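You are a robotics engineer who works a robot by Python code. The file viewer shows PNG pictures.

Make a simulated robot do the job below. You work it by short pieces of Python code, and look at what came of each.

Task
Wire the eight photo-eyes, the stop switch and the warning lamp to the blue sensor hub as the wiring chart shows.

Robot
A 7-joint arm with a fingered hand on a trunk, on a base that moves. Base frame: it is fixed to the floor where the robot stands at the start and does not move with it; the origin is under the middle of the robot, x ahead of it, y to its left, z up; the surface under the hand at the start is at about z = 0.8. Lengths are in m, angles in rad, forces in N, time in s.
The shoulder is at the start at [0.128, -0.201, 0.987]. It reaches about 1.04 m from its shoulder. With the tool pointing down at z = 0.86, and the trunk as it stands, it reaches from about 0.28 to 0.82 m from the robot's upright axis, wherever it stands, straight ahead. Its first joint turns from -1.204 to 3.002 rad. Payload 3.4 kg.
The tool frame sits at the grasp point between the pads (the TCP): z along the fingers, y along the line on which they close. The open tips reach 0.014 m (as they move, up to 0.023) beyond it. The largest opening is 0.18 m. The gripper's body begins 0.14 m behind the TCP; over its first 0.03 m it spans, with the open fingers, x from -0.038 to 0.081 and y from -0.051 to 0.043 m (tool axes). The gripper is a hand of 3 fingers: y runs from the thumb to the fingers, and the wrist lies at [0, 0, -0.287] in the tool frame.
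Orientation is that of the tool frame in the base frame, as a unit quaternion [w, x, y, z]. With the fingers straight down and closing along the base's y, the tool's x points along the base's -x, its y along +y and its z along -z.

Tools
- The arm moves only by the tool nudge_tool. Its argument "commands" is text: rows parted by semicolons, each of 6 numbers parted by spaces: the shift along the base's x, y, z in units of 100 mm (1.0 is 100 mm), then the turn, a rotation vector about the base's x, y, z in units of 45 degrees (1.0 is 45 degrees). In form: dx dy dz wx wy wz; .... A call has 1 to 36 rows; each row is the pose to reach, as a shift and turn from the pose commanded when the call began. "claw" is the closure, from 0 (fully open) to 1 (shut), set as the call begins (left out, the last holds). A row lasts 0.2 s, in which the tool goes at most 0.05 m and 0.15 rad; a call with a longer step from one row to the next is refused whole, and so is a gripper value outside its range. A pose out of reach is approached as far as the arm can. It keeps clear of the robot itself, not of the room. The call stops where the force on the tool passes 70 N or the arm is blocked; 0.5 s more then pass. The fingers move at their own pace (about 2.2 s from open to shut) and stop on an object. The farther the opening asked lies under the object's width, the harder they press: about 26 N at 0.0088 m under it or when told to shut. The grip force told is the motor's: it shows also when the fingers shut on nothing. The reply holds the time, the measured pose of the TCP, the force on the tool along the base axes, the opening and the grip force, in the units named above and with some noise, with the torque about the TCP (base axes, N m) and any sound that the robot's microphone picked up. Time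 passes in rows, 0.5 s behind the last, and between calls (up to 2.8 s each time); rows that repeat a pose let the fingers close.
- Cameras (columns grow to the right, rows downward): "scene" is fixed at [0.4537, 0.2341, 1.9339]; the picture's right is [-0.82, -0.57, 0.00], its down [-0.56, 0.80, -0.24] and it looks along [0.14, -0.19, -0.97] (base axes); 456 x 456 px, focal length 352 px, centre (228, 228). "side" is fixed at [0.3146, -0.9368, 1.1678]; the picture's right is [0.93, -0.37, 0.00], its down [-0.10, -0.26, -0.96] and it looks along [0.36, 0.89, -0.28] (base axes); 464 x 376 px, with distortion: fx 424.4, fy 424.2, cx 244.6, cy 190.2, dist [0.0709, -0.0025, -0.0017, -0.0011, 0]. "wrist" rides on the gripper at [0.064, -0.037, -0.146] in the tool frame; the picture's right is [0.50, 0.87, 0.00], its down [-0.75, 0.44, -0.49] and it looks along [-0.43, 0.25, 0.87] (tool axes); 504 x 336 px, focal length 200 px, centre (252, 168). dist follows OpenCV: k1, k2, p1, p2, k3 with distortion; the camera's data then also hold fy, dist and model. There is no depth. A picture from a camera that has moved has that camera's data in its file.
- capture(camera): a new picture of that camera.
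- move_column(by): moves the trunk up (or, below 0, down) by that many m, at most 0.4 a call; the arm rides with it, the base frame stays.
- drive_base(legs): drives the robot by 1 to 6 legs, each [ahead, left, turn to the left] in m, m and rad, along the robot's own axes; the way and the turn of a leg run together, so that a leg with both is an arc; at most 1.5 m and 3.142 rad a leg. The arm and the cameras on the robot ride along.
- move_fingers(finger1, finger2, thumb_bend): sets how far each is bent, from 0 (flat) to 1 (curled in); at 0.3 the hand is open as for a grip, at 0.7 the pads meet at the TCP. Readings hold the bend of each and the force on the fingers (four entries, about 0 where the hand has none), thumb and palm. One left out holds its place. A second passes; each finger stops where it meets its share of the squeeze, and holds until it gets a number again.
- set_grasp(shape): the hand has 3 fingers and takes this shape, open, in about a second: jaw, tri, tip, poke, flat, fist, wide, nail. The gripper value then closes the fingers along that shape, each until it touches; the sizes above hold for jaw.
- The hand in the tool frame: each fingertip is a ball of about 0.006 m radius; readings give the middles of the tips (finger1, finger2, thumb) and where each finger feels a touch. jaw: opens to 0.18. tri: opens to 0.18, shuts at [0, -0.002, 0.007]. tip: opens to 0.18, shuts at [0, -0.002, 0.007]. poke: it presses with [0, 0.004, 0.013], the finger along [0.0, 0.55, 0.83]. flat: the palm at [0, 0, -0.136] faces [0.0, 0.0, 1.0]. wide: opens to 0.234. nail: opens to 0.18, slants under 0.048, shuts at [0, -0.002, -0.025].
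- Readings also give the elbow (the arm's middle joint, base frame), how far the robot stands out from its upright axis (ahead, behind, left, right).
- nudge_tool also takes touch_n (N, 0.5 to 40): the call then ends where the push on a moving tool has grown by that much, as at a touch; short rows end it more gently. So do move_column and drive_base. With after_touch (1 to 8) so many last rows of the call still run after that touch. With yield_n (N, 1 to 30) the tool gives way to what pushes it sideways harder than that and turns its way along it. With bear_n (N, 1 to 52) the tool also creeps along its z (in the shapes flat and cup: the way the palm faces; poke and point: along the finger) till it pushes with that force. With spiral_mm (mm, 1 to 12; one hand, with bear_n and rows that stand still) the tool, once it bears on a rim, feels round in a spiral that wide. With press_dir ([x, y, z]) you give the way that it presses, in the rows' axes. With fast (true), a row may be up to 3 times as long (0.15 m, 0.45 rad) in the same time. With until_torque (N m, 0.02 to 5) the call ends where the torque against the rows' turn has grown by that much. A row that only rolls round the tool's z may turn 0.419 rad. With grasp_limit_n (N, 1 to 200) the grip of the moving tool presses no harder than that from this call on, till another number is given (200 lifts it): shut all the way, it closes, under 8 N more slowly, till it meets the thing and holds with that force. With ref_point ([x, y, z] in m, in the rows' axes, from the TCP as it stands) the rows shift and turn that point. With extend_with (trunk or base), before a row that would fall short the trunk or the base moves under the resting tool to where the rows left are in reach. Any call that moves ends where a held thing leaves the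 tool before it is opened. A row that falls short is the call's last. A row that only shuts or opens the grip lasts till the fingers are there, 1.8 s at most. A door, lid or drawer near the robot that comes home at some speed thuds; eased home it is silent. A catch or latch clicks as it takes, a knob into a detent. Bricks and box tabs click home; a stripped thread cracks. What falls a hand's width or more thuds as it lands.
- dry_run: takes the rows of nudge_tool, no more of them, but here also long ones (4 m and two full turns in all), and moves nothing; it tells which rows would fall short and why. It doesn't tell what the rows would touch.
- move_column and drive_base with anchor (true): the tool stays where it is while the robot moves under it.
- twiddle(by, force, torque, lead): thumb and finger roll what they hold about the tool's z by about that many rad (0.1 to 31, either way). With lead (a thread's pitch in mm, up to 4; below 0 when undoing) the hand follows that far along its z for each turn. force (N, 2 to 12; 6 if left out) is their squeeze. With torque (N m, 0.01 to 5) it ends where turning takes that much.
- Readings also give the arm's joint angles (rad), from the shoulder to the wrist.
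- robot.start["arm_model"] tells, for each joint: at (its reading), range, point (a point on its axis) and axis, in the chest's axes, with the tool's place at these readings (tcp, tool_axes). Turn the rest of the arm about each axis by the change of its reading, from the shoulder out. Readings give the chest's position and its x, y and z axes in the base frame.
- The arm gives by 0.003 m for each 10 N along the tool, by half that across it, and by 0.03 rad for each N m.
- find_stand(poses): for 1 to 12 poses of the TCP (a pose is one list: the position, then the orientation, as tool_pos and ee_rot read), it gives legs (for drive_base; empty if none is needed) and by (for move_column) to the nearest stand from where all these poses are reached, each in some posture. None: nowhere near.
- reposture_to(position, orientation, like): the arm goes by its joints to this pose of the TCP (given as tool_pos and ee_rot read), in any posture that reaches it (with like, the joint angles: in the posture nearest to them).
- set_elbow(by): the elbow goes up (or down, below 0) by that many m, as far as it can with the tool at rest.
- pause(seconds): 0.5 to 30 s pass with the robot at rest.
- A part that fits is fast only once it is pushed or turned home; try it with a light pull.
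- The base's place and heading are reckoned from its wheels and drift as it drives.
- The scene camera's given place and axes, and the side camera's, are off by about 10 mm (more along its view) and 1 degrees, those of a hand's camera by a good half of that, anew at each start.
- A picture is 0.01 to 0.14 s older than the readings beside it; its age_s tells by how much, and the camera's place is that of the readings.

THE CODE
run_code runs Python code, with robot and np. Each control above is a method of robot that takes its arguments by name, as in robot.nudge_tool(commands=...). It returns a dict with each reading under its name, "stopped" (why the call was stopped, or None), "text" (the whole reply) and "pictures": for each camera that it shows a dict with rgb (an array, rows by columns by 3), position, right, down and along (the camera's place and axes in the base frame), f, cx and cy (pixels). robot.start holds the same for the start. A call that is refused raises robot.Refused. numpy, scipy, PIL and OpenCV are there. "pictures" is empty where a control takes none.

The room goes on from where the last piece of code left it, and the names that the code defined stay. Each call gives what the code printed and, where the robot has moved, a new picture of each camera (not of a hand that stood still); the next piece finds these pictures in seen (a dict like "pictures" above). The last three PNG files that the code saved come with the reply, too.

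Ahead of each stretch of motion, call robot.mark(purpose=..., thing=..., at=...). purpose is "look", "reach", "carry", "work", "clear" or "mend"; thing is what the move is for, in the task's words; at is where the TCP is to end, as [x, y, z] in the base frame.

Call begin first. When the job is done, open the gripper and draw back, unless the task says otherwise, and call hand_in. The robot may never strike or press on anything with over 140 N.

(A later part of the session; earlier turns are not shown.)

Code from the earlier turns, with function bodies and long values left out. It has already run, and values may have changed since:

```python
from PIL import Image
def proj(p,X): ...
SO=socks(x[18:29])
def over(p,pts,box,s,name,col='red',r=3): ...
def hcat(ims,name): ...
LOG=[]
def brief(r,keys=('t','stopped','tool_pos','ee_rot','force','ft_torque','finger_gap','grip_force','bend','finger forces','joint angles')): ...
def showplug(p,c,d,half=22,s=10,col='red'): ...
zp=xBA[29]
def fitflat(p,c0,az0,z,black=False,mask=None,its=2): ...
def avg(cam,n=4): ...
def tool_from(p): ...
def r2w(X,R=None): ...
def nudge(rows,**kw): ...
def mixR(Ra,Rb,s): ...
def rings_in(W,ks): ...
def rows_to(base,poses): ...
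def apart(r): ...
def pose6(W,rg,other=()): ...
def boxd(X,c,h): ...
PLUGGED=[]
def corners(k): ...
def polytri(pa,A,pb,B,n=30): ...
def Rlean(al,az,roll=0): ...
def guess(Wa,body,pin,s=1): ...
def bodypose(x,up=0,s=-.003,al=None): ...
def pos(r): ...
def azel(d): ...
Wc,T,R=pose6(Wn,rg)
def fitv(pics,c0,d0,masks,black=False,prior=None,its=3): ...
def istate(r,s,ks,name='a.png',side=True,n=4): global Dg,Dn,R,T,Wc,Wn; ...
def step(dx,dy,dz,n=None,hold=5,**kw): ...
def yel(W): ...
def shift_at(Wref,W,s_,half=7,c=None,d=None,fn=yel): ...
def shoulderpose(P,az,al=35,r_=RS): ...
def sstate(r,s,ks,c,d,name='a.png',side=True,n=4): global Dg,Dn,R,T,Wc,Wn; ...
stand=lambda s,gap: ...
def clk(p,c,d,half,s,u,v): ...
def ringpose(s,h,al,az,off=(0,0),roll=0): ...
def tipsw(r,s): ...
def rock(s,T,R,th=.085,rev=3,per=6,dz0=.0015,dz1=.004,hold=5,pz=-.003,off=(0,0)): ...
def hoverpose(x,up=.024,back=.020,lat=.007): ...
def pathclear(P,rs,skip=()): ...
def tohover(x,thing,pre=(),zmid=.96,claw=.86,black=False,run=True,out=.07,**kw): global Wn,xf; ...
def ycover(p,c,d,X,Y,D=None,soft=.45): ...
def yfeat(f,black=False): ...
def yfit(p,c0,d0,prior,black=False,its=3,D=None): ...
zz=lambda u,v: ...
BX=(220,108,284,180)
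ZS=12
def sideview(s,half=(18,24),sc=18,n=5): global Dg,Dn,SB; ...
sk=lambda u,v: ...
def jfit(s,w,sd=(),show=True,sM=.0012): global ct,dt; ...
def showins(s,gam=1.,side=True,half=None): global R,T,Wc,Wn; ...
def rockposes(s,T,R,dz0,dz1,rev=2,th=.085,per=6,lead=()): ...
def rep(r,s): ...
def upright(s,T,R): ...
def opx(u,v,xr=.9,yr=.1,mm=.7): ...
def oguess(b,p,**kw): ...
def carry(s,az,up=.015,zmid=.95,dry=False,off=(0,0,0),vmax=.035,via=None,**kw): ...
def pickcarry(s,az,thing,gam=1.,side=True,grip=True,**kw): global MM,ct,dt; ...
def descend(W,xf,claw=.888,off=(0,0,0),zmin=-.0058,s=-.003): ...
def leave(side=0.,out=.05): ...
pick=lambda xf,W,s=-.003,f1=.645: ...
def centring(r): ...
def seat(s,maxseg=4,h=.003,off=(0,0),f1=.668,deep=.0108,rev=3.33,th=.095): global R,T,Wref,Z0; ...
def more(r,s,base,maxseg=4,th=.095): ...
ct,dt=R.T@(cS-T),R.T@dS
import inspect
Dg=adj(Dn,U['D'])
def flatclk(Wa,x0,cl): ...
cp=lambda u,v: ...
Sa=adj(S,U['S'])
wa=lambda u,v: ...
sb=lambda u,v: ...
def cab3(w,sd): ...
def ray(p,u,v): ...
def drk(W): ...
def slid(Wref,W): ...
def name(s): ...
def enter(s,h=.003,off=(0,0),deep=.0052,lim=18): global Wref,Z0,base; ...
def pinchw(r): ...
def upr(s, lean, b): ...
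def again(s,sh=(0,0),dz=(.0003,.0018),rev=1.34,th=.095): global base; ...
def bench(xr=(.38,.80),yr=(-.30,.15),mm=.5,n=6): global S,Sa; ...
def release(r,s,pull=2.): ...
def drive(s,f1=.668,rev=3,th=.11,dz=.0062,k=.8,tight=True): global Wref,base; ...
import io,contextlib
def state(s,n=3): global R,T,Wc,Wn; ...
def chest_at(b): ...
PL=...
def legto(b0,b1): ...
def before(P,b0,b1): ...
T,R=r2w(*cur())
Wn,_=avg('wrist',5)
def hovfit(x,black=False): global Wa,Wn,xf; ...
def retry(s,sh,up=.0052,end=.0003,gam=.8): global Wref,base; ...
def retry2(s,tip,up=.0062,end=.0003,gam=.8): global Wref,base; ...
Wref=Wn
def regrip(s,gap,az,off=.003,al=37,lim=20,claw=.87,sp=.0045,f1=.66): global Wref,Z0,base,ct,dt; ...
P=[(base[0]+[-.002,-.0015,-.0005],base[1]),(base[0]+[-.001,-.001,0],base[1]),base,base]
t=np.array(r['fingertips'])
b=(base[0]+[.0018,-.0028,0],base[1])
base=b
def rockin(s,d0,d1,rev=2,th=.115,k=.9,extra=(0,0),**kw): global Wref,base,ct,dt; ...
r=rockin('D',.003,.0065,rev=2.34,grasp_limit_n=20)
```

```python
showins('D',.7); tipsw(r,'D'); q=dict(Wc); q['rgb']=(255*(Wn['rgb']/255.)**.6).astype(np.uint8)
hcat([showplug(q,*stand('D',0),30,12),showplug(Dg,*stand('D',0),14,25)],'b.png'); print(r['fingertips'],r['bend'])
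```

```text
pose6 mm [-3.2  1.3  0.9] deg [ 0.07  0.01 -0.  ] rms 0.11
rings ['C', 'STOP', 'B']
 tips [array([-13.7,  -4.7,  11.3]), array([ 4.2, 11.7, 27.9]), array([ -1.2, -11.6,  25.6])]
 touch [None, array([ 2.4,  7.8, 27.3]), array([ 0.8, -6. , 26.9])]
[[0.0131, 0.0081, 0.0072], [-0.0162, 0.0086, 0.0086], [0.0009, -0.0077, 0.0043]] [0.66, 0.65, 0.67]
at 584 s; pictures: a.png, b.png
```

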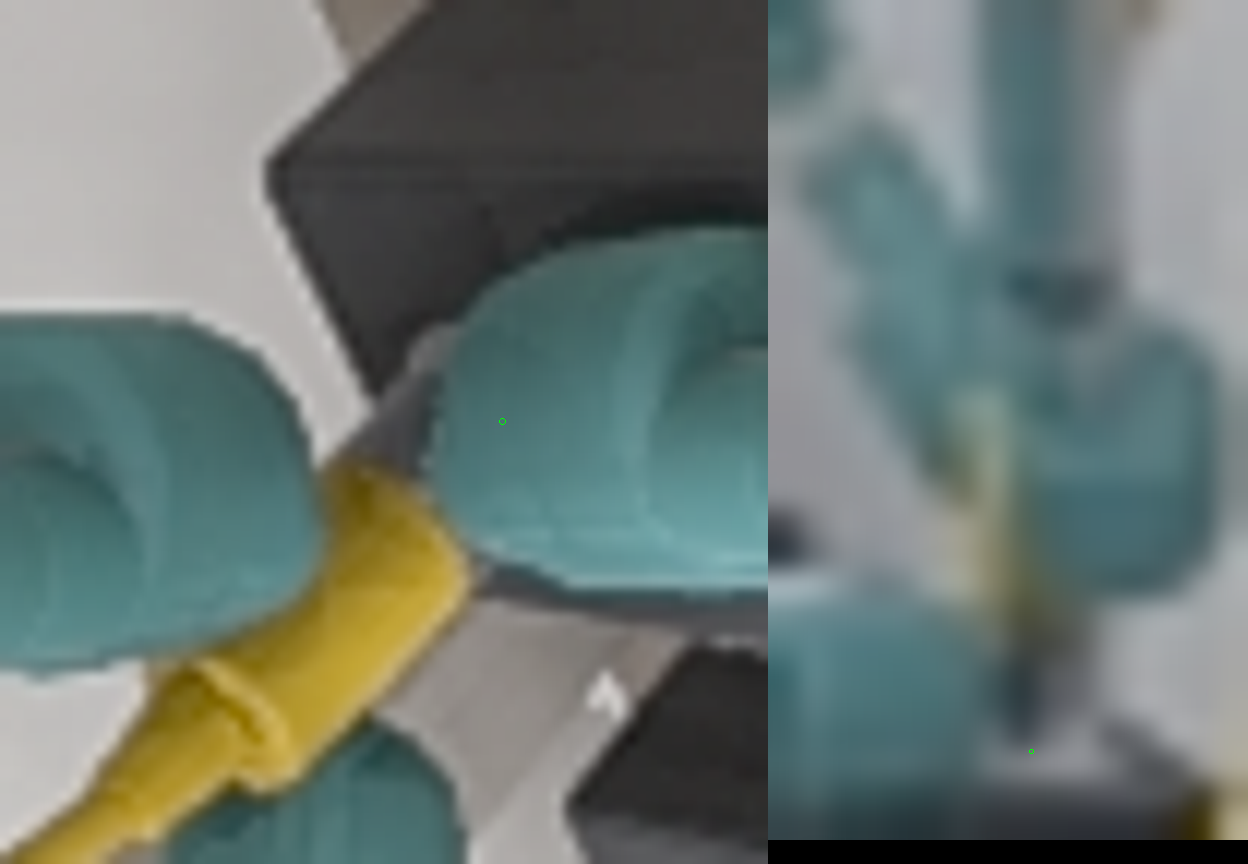

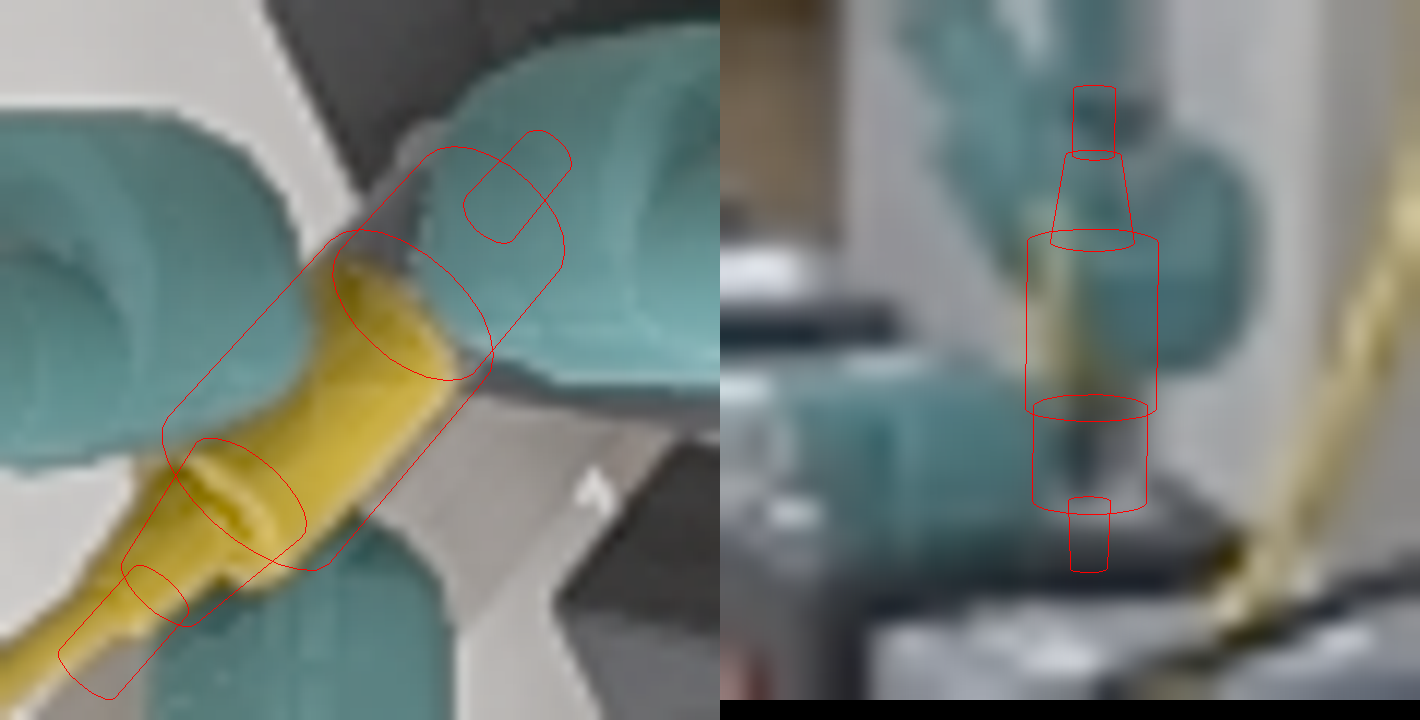

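```python
m=pinchw(r)-SO['D']; b=upr('D',m*[.5,.7,1],base)
r=nudge(rows_to(base,[b]),grasp_limit_n=26); base=b; print(r['finger forces'],r['force'])
r=robot.move_fingers(finger2=.81,thumb_bend=.81); LOG.append(r); apart(r); brief(r,('force','finger forces','fingertips','grip_force')); m=state('D')
```

```text
[0.1, 7.8, 0.1, 0.0, 8.2, 0.0] [-0.2, -0.9, 4.4]
tips apart 20.5 touches apart 15.6 psi [-44.  22.]
force=[0.5, -0.8, 5.6]; finger forces=[0.1, 11.5, 0.0, 0.1, 12.6, 0.0]; fingertips=[[0.0131, 0.0081, 0.0072], [-0.0155, 0.0112, 0.0081], [-0.0006, -0.0022, 0.0037]]; grip_force=12.2
pinch [-1.7  2.1 25.8] f1 tip [-13.7  -5.3  11.2] rings 3
at 586 s; pictures: scene, wrist, side
```

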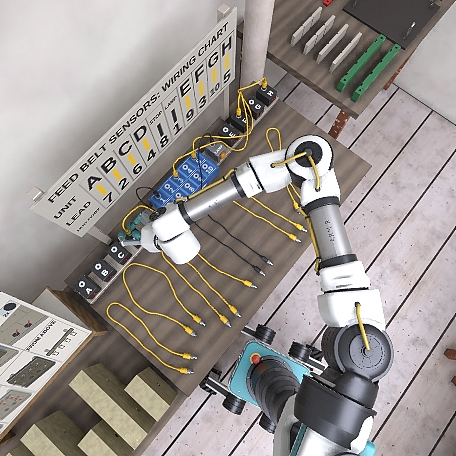

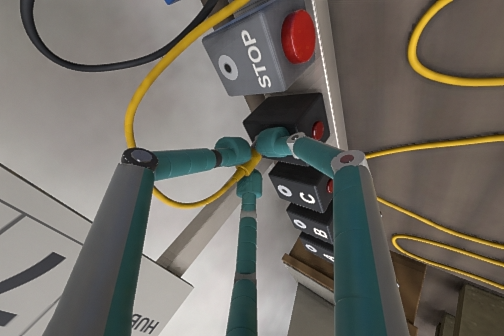

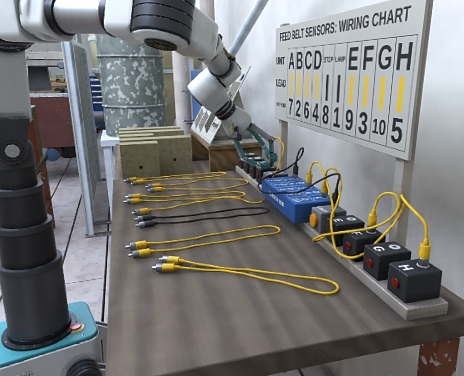

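```python
r=rockin('D',.001,.004,rev=2,k=.85)
```

```text
t 589.0  z -12.9 F [-1.43, -2.06, 4.99] ff [0.0, 11.8, 14.4] slid [-1.8 -0.4] HEARD snap
tips apart 22.6 touches apart 14.4 psi [-5. 41.]
pinch [ 1.6  0.2 22.9] f1 tip [-13.1  -6.5   7.5] rings 3
at 589 s; pictures: scene, wrist, side
```

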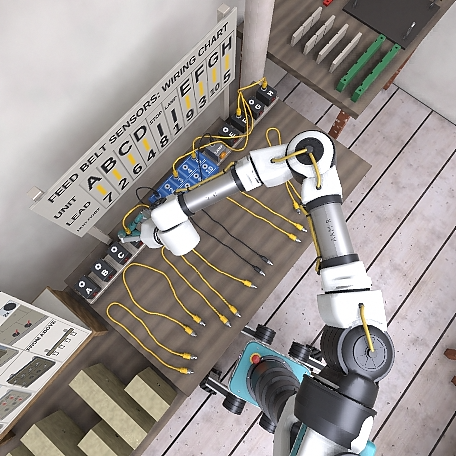

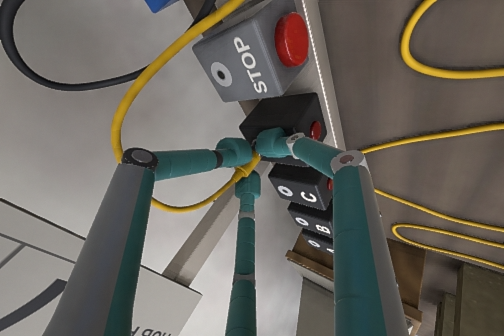

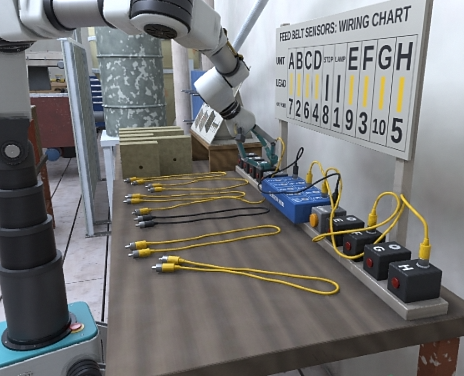

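```python
r=release(r,'D',pull=1.5); bench((.38,.90),(-.2,.35),.6)
print(fitflat(Sa,PL[12][:2],-.1,zp,its=3))
```

```text
pull: F [-0.45, -1.28, -0.5] rose 1.9 HEARD None None [0.0, 12.1, 0.0, 0.0, 14.1, 0.0]
(array([0.4472, 0.1154, 0.1315]), np.float64(1.351425554437109))
at 591 s; pictures: scene, wrist, side, a.png
```

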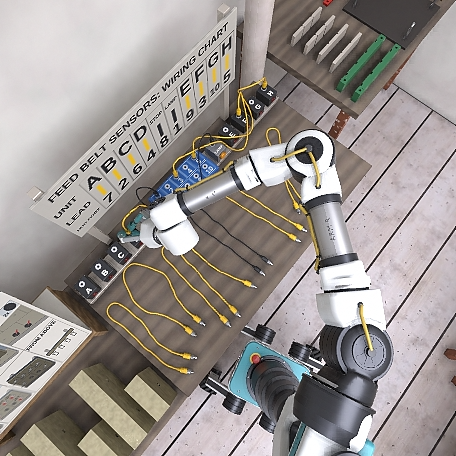

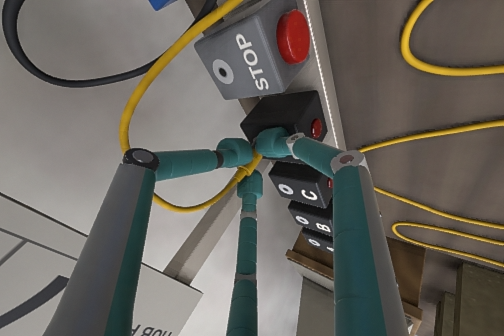

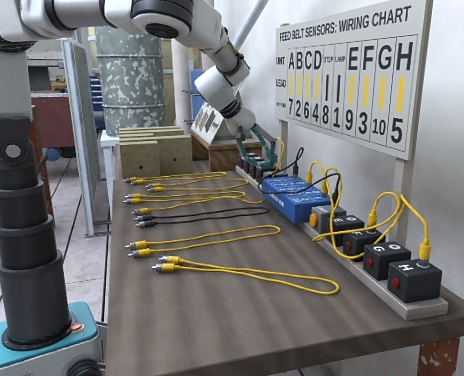

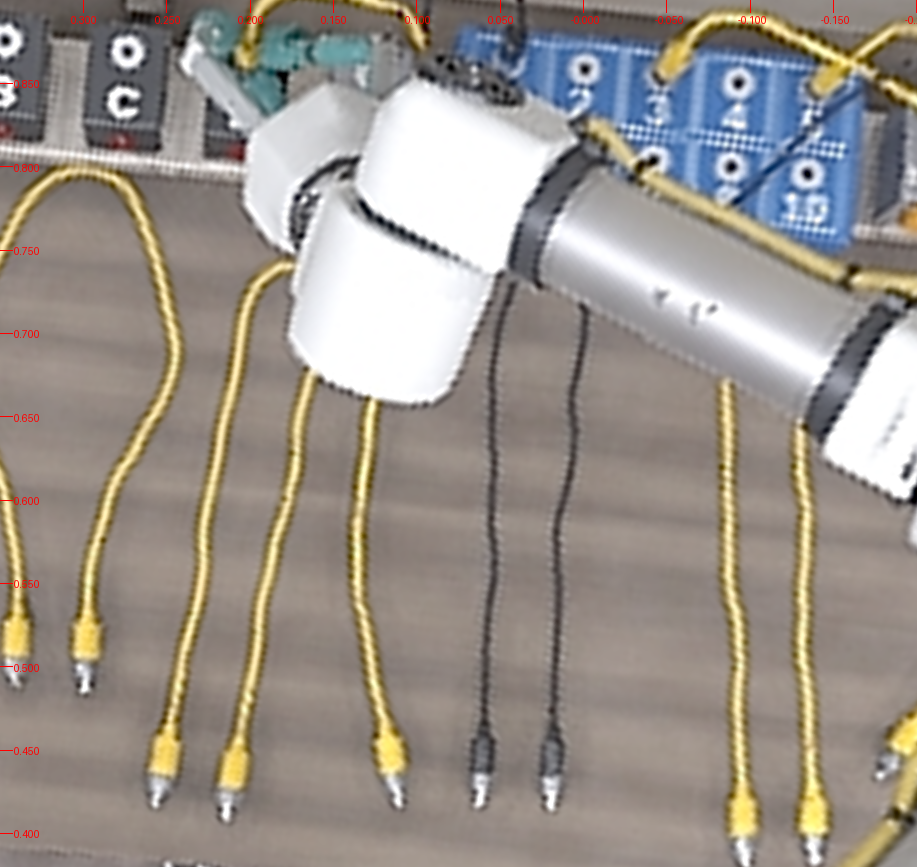

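```python
r=step(0,0,2.4,n=1,hold=2); print(r['mean force'],r['finger forces'],r.get('heard'),r['stopped'])
def release(r,s,pull=2.):
    F=np.array(r.get('mean force') or r['force']); z0=pos(r)[0][2]
    r=step(0,0,(F[2]+pull)*.95,n=2,hold=2)
    if not r['stopped'] and r['mean force'][2]>-1.2: r=step(0,0,2.2,n=1,hold=2)
    print('pull: F',r.get('mean force') or r['force'],'rose %.1f'%((pos(r)[0][2]-z0)*1e3),'HEARD',r.get('heard'),r['stopped'],r['finger forces'])
    if s not in PLUGGED: PLUGGED.append(s)
    return r
r=tohover((0.4472,0.1154,0.17),'yellow lead, plug for hub port 4',pre=leave(),out=.08,zmid=.955,vmax=.04,wmax=.135,claw=.85); print(r['fingertips'])
```

```text
[0.19, -0.99, -3.27] [0.1, 11.5, 0.0, 0.0, 12.4, 0.1] None None
21 every row is in reach
clear ('bench', (23, 44))
rows 21 miss mm [-4.3  0.4  2.4] deg [-0.  -0.1  0.2]
t=597.1; stopped=None; force=[-1.4, -0.6, 0.6]; joint angles=[1.59, 0.932, -2.203, 1.641, -1.129, 1.621, 1.6]
plug [0.45   0.1162 0.1647] moved mm [2.8 0.8] deg -0.3 e [np.float64(0.9), np.float64(0.9), np.float64(0.9)]
[[0.0168, 0.0105, 0.0072], [-0.0167, 0.0097, 0.0067], [0.0003, -0.02, 0.0072]]
at 597 s; pictures: scene, wrist, side, a.png
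```

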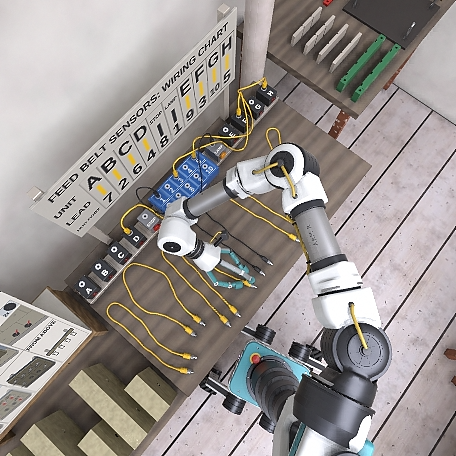

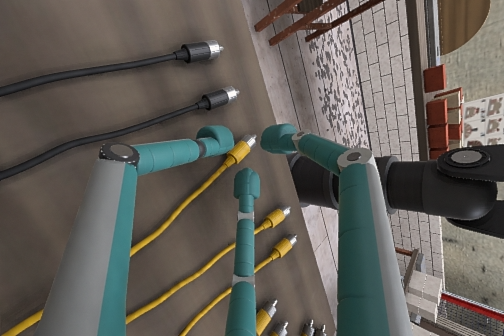

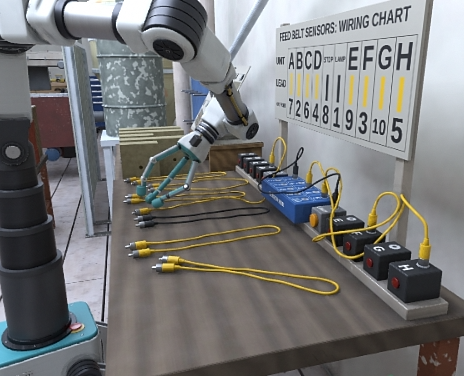

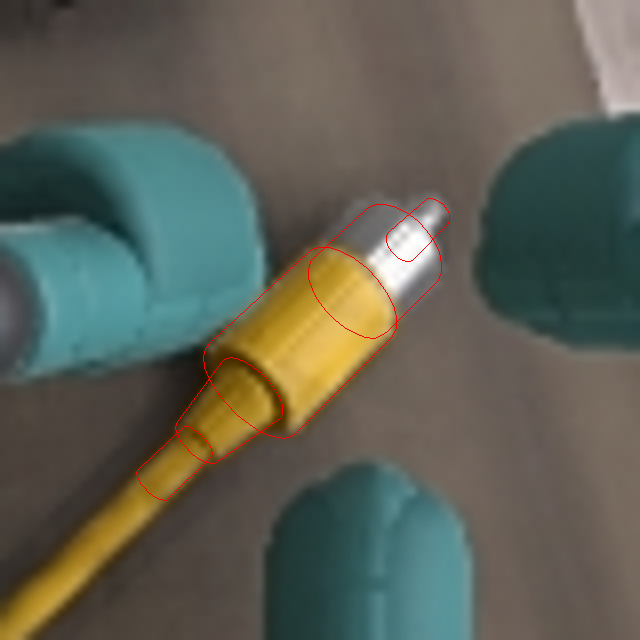

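```python
def pick(xf,W,s=-.003,f1=.645):
    r=descend(W,xf,s=s); ff=r['finger forces']
    if r['force'][2]>7 or ff[0]>1: print('CHECK',r['force'],ff); return None
    if pos(r)[0][2]-bodypose(xf,0,s)[0][2]>.0025: print('STOPPED HIGH'); return None
    if max(ff[1],ff[4])<.5:
        r=step(0,0,-1.3,n=1,hold=0); print('down more',r['finger forces'],r['force'])
    r=robot.move_fingers(finger1=f1,finger2=.81,thumb_bend=.81); LOG.append(r); apart(r); print(r['finger forces'],r['fingertips'][1:],r['force'])
    t=np.array(r['fingertips']); ap=np.linalg.norm(t[1]-t[2])
    if not(.0195<ap<.026 and min(r['finger forces'][1],r['finger forces'][4])>5.5): print('BAD GRIP'); return None
    return r
r=pickcarry('4',-.3,'yellow lead to hub port 4',gam=.8,zmid=.965)
```

```text
end - plan mm [-1.6 -1.7  0.6] rows 12  [0.3, 0.1, 0.6] [0.0, 0.0, 0.0, 0.0, 0.7, 0.0]
tips apart 22.0 touches apart 16.0 psi [ 19. -26.]
[0.1, 8.1, 0.0, 0.0, 8.2, 0.1] [[-0.003, 0.0075, 0.0044], [0.0001, -0.0143, 0.0054]] [-0.2, -0.5, -1.5]
clear ('plug5', (19, 46))
19 every row is in reach
rows 19 miss mm [ 0.2 -0.6  0.8] deg [-0.2  0.1 -0. ]
t=605.2; stopped=None; force=[-1.1, 0.3, -0.4]; finger forces=[0.0, 8.0, 0.1, 0.0, 7.8, 0.0]; fingertips=[[0.0169, 0.01, 0.0068], [-0.003, 0.0075, 0.0044], [0.0001, -0.0143, 0.0054]]
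tips apart 22.0 touches apart 14.4 psi [23. -7.]
M [-0.0018 -0.0029  0.005 ]
pose6 mm [-1.1  1.5  0.1] deg [ 0.1  -0.08 -0.06] rms 0.22
rings ['4', '9', '10', '8']
at 605 s; pictures: scene, wrist, side, a.png
```

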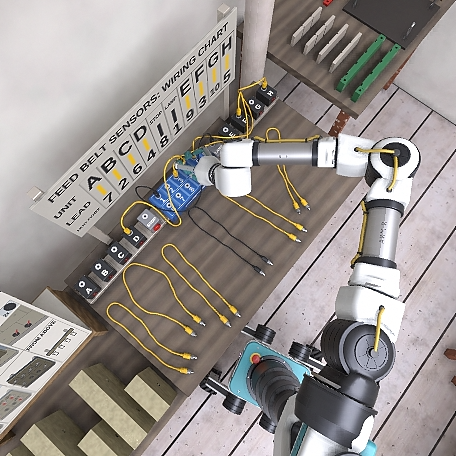

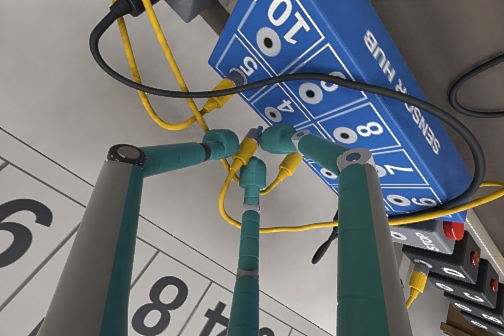

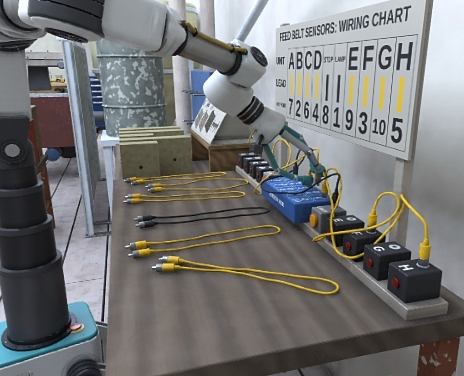

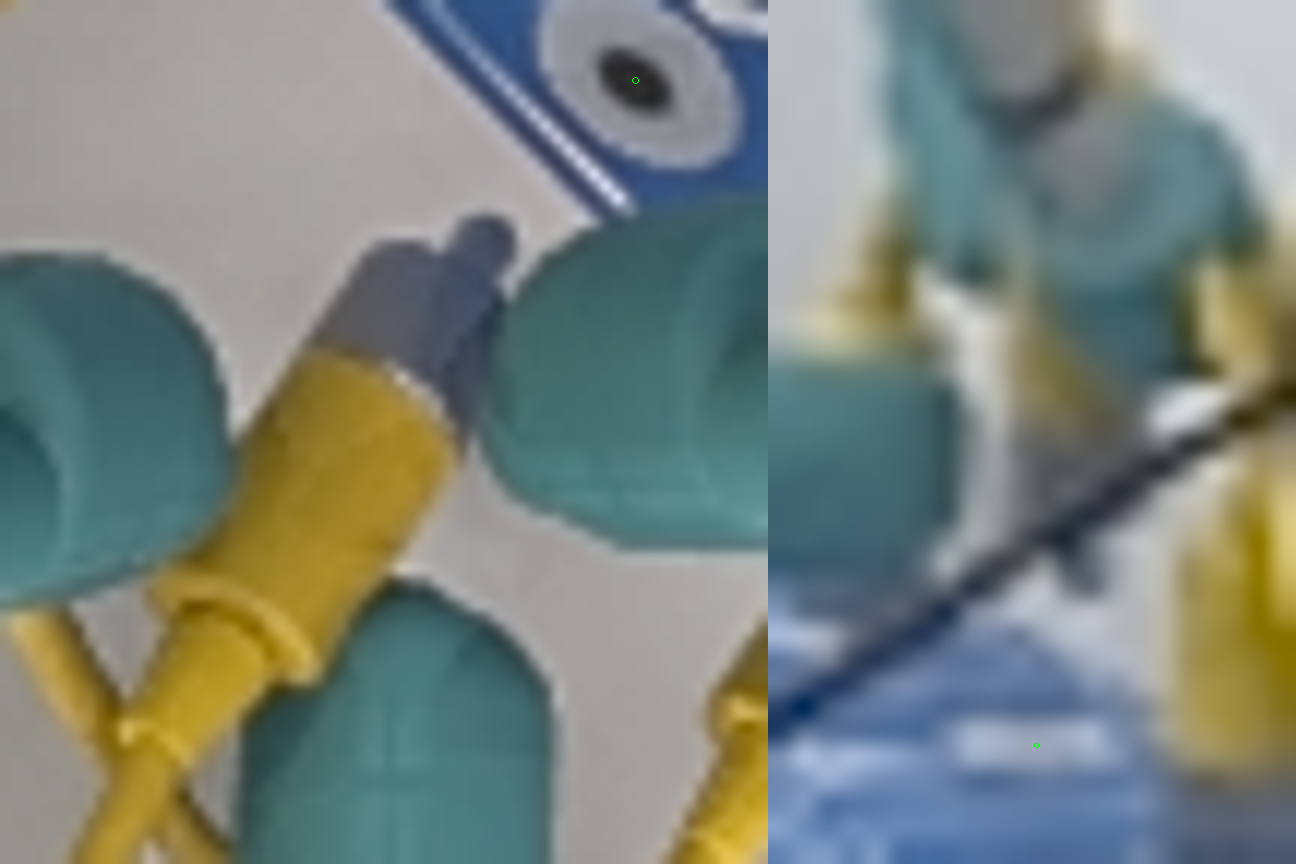

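```python
exec(inspect.getsource(jfit).replace("list(S_K)+[.010]","list(S_K)+[.0111]"))
Wc['rgb']=(255*(Wn['rgb']/255.)**.7).astype(np.uint8)
jfit('4',[(155,745),(233,637),(484,244),(381,405)],[(.010,(1080,428)),(.0272,(1082,572))],show=True); centring(r)
hcat([showplug(Wc,*stand(s_,0),26,10) for s_ in('3','5','D')],'b.png')
```

```text
res [ 0.9 -0.2 -1.  -0.1  0.3  0.  -0.  -0.2  0.3 -2.   0.   0.3  0.2  0.1 -0.1] sd tilt 1.3
ct [ 0.0011 -0.0031  0.0085] dt [0.7013 0.1484 0.6973] alpha 46 pinch at s -4.4 tip [ 3.6 -1.4 15. ] top leans [-1.1  2.4]
axis beyond the tips line mm 0.8 finger1 gap mm 4.3
at 605 s; pictures: a.png, b.png
```

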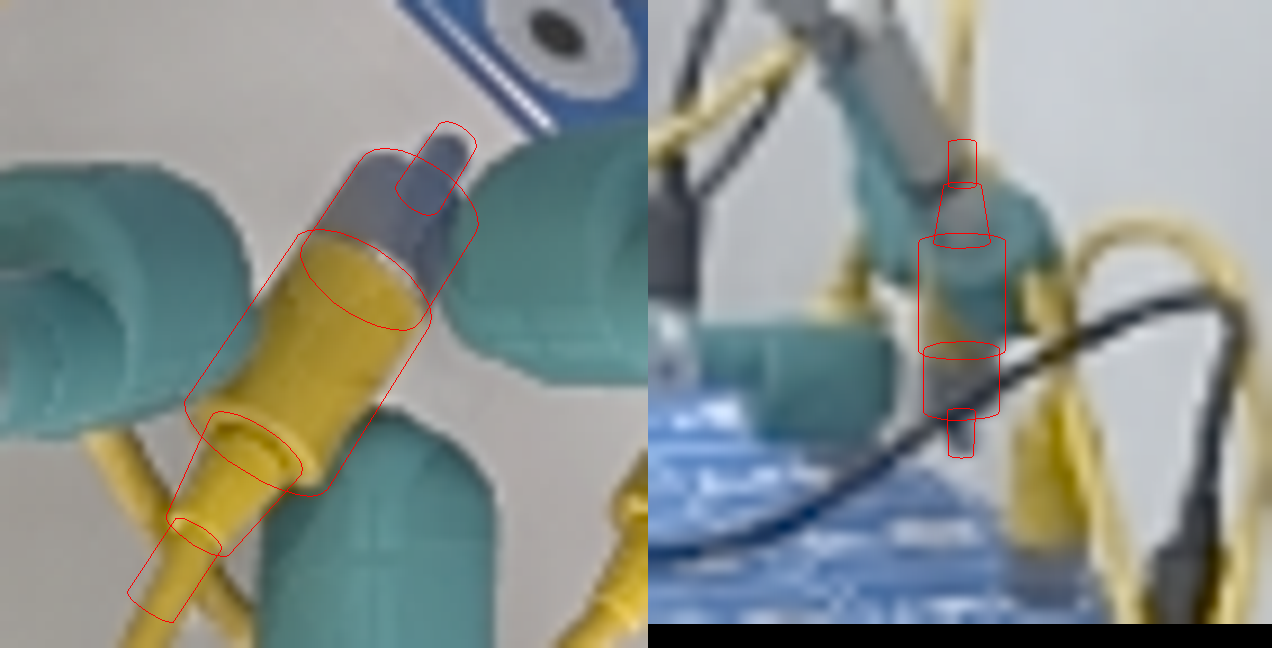

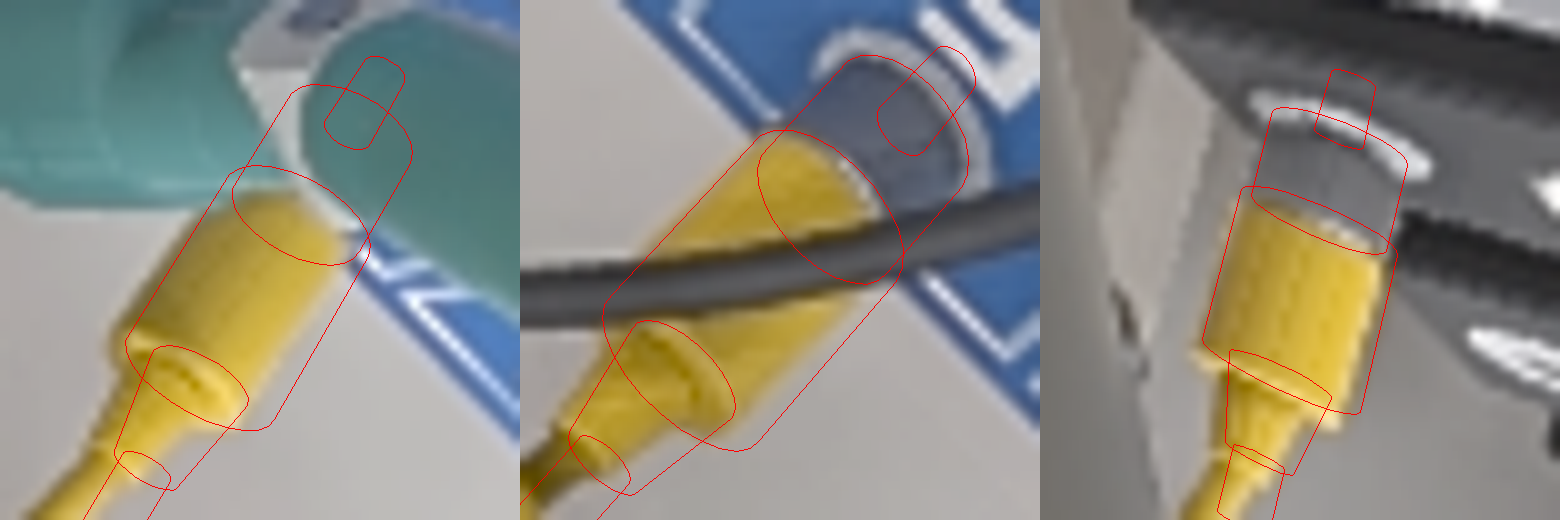

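```python
r=enter('4',off=(-.0007,0),deep=.0042,lim=24); showins('4',.8); tipsw(r,'4')
```

```text
t 607.3  z -2.2 F [-0.59, -0.67, 3.11] ff [0.0, 7.9, 8.4] slid [-0.4  0.1] HEARD None
tips apart 22.0 touches apart 14.9 psi [15. -3.]
pose6 mm [-1.9  1.7 -0.8] deg [ 0.04 -0.33  0.12] rms 0.94
rings ['4', '9', '10', '2']
 tips [array([-14.8,  11.3,  15.4]), array([-2.6, 11.9, 31.5]), array([ -2.7, -10.1,  31.8])]
 touch [None, array([-2.8,  8.8, 32.7]), array([-1.4, -5.9, 30.7])]
at 607 s; pictures: scene, wrist, side, a.png
```

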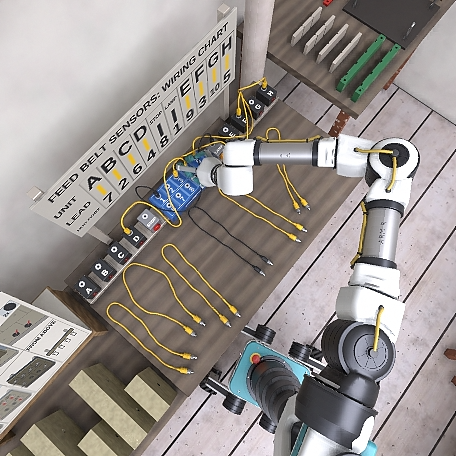

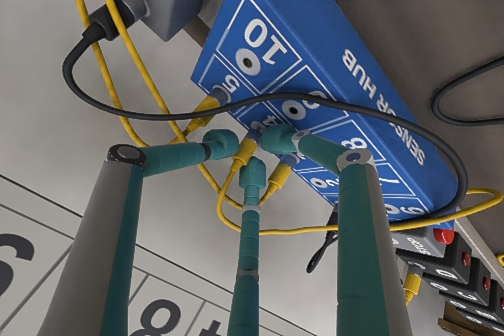

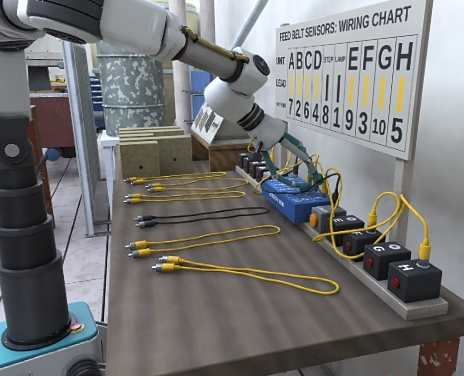

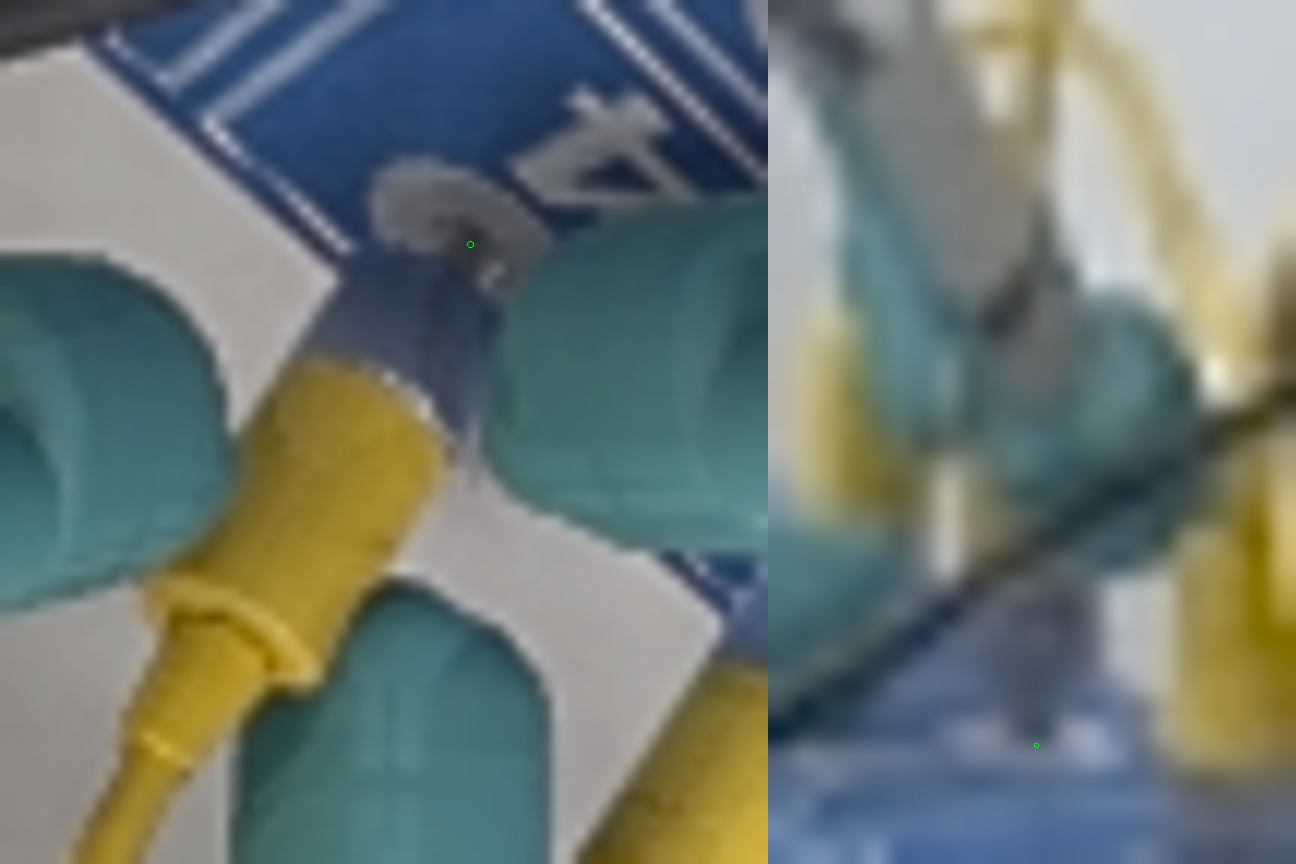

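```python
def goodrings(W,s,incl=False):
    with contextlib.redirect_stdout(io.StringIO()):
        rg=rings_in(W,[k for k in sorted(SO,key=lambda k:np.linalg.norm(SO[k]-SO[s]))[:10] if k not in PLUGGED and (incl or k!=s) and np.linalg.norm(SO[k]-SO[s])<.17])
        while len(rg)>=3:
            q=pose6(W,rg)[0]; e={k:np.linalg.norm(proj(q,SO[k])[0]-uv) for k,uv in rg.items()}; k=max(e,key=e.get)
            if e[k]<.55: break
            best=None
            for k in rg:
                r2={a:b for a,b in rg.items() if a!=k}; q2,T2,R2=pose6(W,r2); c=sum(np.sum((proj(q2,SO[a])[0]-b)**2) for a,b in r2.items())/.15**2+np.sum(((T2-r2w(*tool_from(W))[0]-OFF)/.0012)**2)
                if best is None or c<best[0]: best=(c,r2)
            rg=best[1]
    return rg
OFF=np.array([-.0018,.001,.0003])
def state(s,n=3):
    global Wn,Wc,T,R
    Wn,_=avg('wrist',n); rg=goodrings(Wn,s); Wc,T,R=pose6(Wn,rg)
    r=LOG[-1]; m=pinchw(r)-SO[s]; print('pinch',np.round(m*1e3,1),'f1 tip',np.round((T+R@np.array(r['fingertips'][0])-SO[s])*1e3,1),'rings',list(rg)); return m
def showins(s,gam=1.,side=True,incl=None):
    global Wn,Wc,T,R
    Wn,_=avg('wrist',5); rg=goodrings(Wn,s,(pos(LOG[-1])[0][2]-SO[s][2]>.043) if incl is None else incl)
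    Wc,T,R=pose6(Wn,rg); print('rings',list(rg)); Wc['rgb']=(255*(Wn['rgb']/255.)**gam).astype(np.uint8)
    ims=[over(Wc,[SO[s]],BX,ZS,None,'lime')]
    if side:
        k=.68/np.linalg.norm(SO[s]-[.3146,-.9368,1.1678]); h=int(round(27*k)); ims.append(sideview(s,half=(int(17*k),h),sc=int(432/h)))
    hcat(ims,'a.png')
m=state('4')
r=rockin('4',.001,.0028,rev=1,th=.09,k=.6)
```

```text
pose6 mm [-1.7  1.6 -0.9] deg [ 0.13 -0.03  0.05] rms 0.16
pinch [-2.   1.3 31.5] f1 tip [-14.8  11.1  15.3] rings ['9', '10', '2']
t 609.5  z -4.9 F [-0.32, -0.18, 4.9] ff [0.1, 8.4, 8.0] slid [-0.7 -0.8] HEARD None
tips apart 22.9 touches apart 13.9 psi [26. -3.]
pose6 mm [-0.3  1.5  0.5] deg [ 0.12 -0.02  0.11] rms 0.18
pinch [ 0.9 -0.6 28.2] f1 tip [-13.    9.6  13. ] rings ['9', '10', '2']
at 610 s; pictures: scene, wrist, side
```

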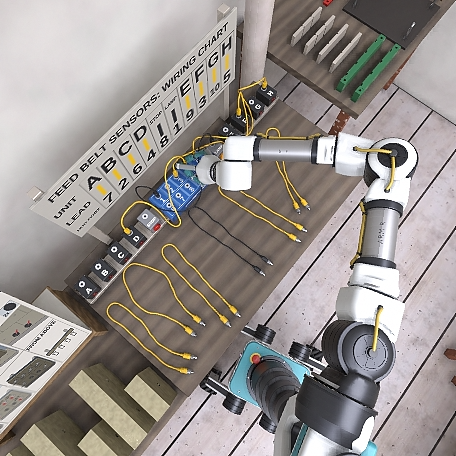

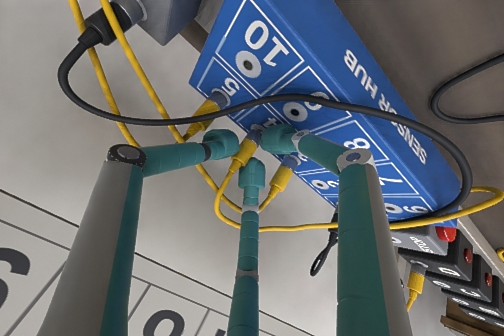

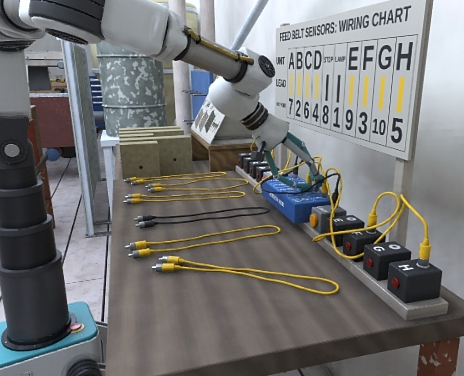

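```python
def tighten(s,f1=.665):
    r=robot.move_fingers(finger1=f1,finger2=.81,thumb_bend=.81); LOG.append(r); apart(r); brief(r,('force','finger forces','fingertips'))
    if min(r['finger forces'][1],r['finger forces'][4])<6: print('WEAK'); return None
    state(s); return r
r=tighten('4')
if r: r=rockin('4',.001,.0048,rev=2,k=.8)
```

```text
tips apart 22.3 touches apart 13.7 psi [ 40. -16.]
force=[0.1, 0.8, 5.0]; finger forces=[1.5, 10.9, 0.0, 0.0, 11.4, 0.1]; fingertips=[[0.0141, 0.0077, 0.0077], [-0.0009, 0.0105, 0.003], [-0.0002, -0.0116, 0.006]]
pose6 mm [-0.   0.9 -1. ] deg [ 0.22 -0.06  0.08] rms 0.32
pinch [-0.1  2.1 27.6] f1 tip [-10.    8.6  14.8] rings ['9', '10', '2']
t 613.8  z -7.1 F [-0.66, -0.62, 6.79] ff [0.4, 11.6, 11.2] slid [-0.6 -0.1] HEARD None
tips apart 22.3 touches apart 14.4 psi [ 37. -21.]
pose6 mm [-1.6  1.3  1.4] deg [0.17 0.06 0.04] rms 0.34
pinch [-0.5  0.3 24.3] f1 tip [-9.   7.8 11.8] rings ['9', '10', '2']
at 614 s; pictures: scene, wrist, side
```

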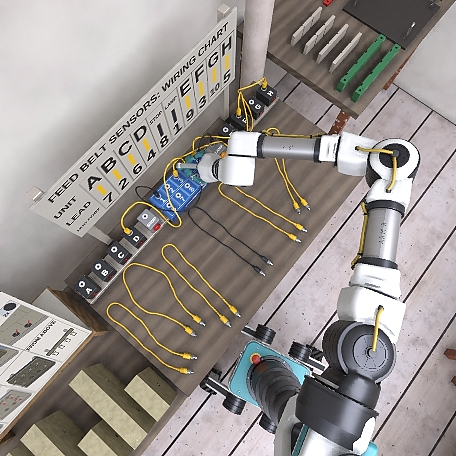

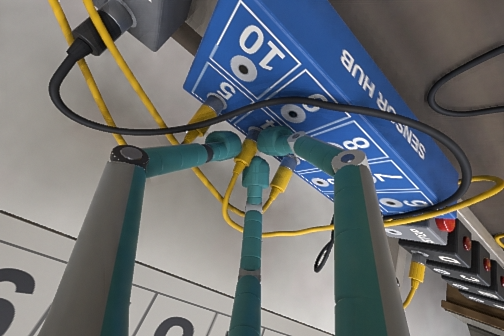

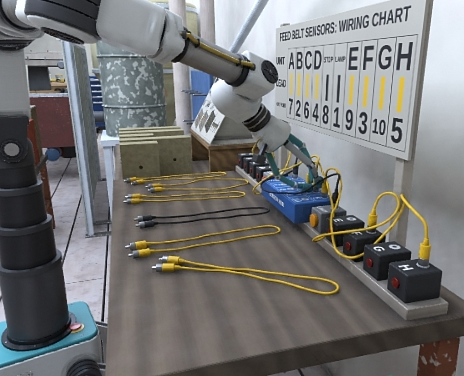

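```python
r=rockin('4',.0008,.0028,rev=1.34,k=.5)
```

```text
t 616.4  z -10.7 F [-0.2, -0.14, 7.35] ff [0.4, 11.1, 11.7] slid [-1.2  0.3] HEARD snap
tips apart 22.7 touches apart 14.1 psi [35.  4.]
pose6 mm [-0.2  2.1 -0.2] deg [ 0.16 -0.02 -0.05] rms 0.19
pinch [ 0.2  0.6 22.5] f1 tip [-9.   8.4  9.2] rings ['9', '10', '2']
at 616 s; pictures: scene, wrist, side
```

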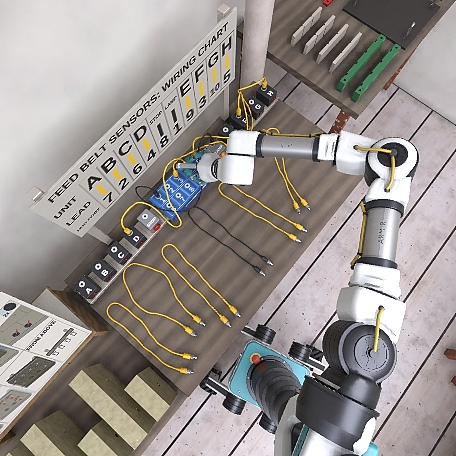

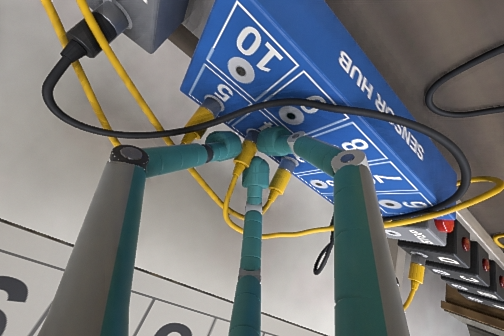

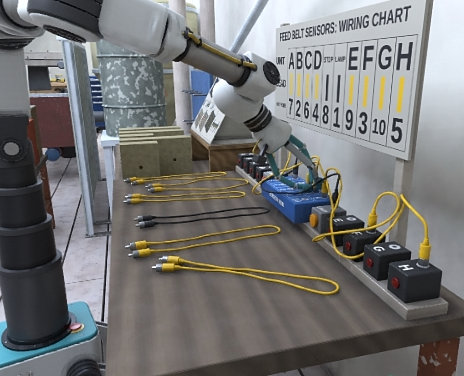

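```python
r=release(r,'4'); bench((.38,.90),(-.15,.52),.7)
x,e=fitflat(Sa,PL[15][:2],-.15,zp,its=3); print(x,e,fitflat(Sa,PL[14][:2],-.15,zp,its=3))
Image.open('a.png').save('b.png')
if e<2 and r['finger forces'][4]>3: r=tohover(tuple(x),'yellow lead, plug for photo-eye B',pre=leave(),out=.08,zmid=.97,vmax=.04,wmax=.135,claw=.865); print(r['fingertips'])
```

```text
pull: F [1.09, 1.48, -3.26] rose 1.4 HEARD None None [0.2, 11.3, 0.0, 0.0, 9.6, 0.1]
[ 0.4466  0.2512 -0.231 ] 1.2684934531975844 (array([ 0.4385,  0.2094, -0.2115]), np.float64(1.3043822758792165))
22 every row is in reach
clear ('plug5', (0, 48))
rows 22 miss mm [-1.3  1.   4.5] deg [-0.  -0.3  0.2]
t=622.2; stopped=None; force=[0.3, 0.0, -0.5]; joint angles=[1.438, 0.89, -2.023, 1.658, -0.974, 1.424, 1.984]
plug [ 0.4487  0.2506 -0.2113] moved mm [ 2.1 -0.6] deg 1.1 e [np.float64(0.93), np.float64(0.93), np.float64(0.93)]
[[0.0167, 0.0091, 0.0076], [-0.0152, 0.0091, 0.007], [-0.001, -0.0198, 0.0072]]
at 622 s; pictures: scene, wrist, side, b.png, a.png
```

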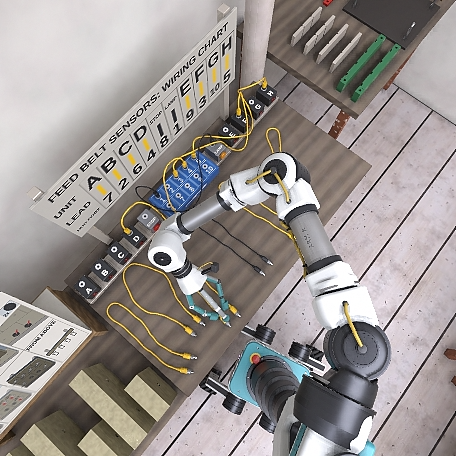

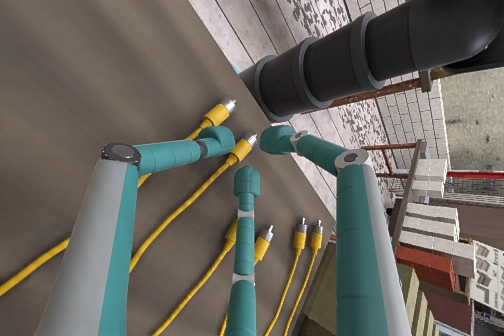

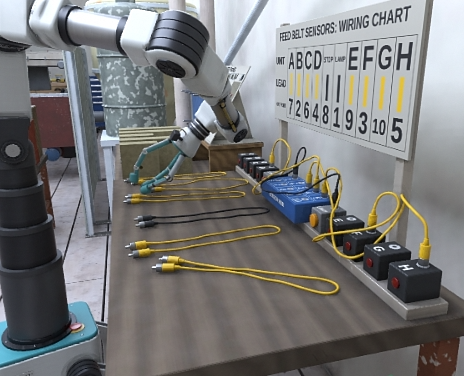

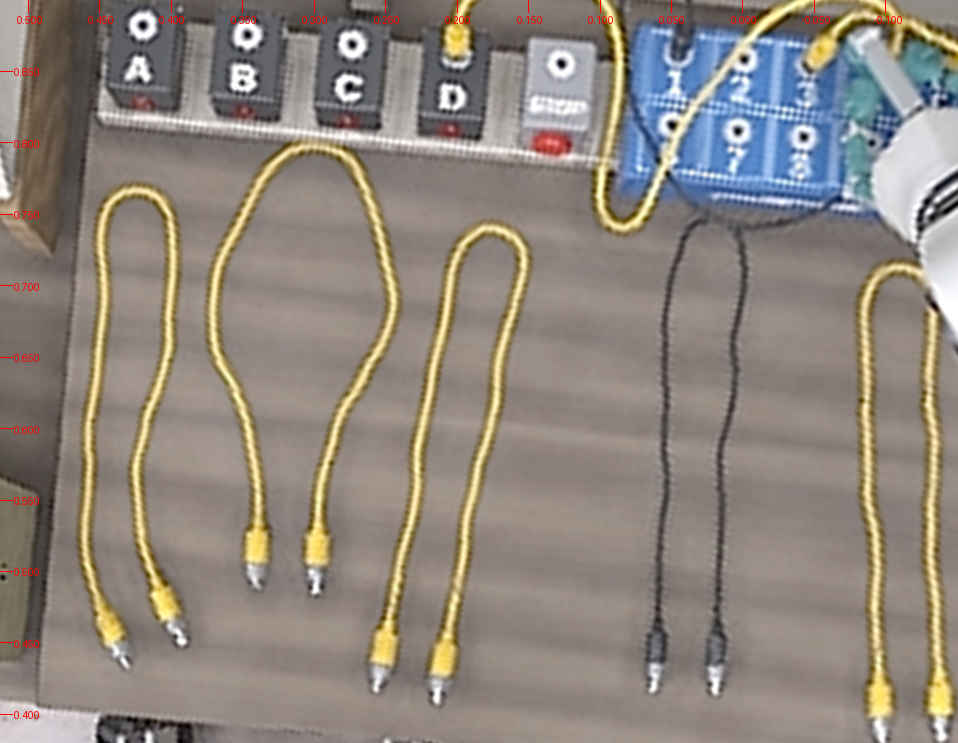

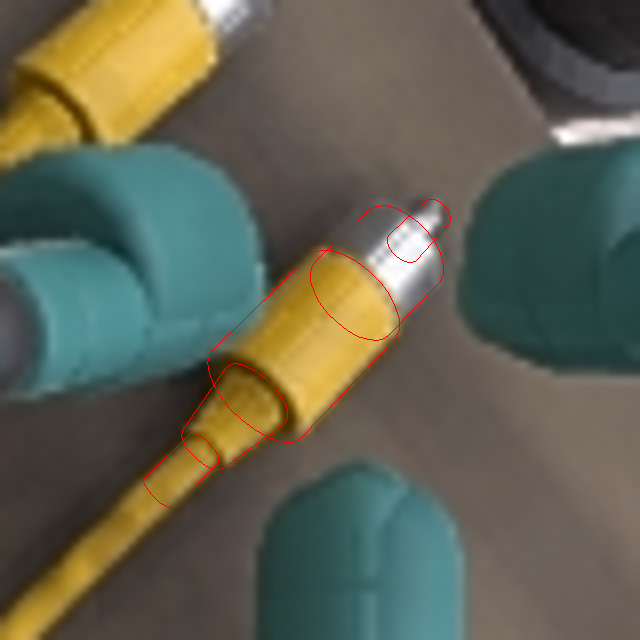

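```python
r=pickcarry('B',0.,'yellow lead to photo-eye B',gam=.8,zmid=.95)
```

```text
end - plan mm [-1.1 -2.3 -0.1] rows 11  [0.9, -0.1, 1.6] [0.0, 0.1, 0.0, 0.1, 1.7, 0.0]
tips apart 21.8 touches apart 14.0 psi [16. -7.]
[0.0, 7.3, 0.0, 0.0, 7.4, 0.0] [[-0.0042, 0.0077, 0.0044], [-0.0004, -0.0137, 0.0063]] [0.3, -0.7, -0.4]
clear ('bench', (25, 44))
18 every row is in reach
rows 18 miss mm [-0.8  0.8 -1.5] deg [-0.3  0.5 -0.2]
t=631.0; stopped=None; force=[1.3, 0.2, -0.7]; finger forces=[0.1, 7.4, 0.1, 0.1, 7.4, 0.1]; fingertips=[[0.0175, 0.0097, 0.0066], [-0.005, 0.0082, 0.0043], [-0.0004, -0.0137, 0.0063]]
tips apart 22.5 touches apart 15.3 psi [34. -9.]
M [-0.0031 -0.0029  0.0058]
pose6 mm [-2.5 -0.5  0.5] deg [0.02 0.02 0.04] rms 0.13
rings ['B', 'A', 'C']
at 631 s; pictures: scene, wrist, side, a.png
```

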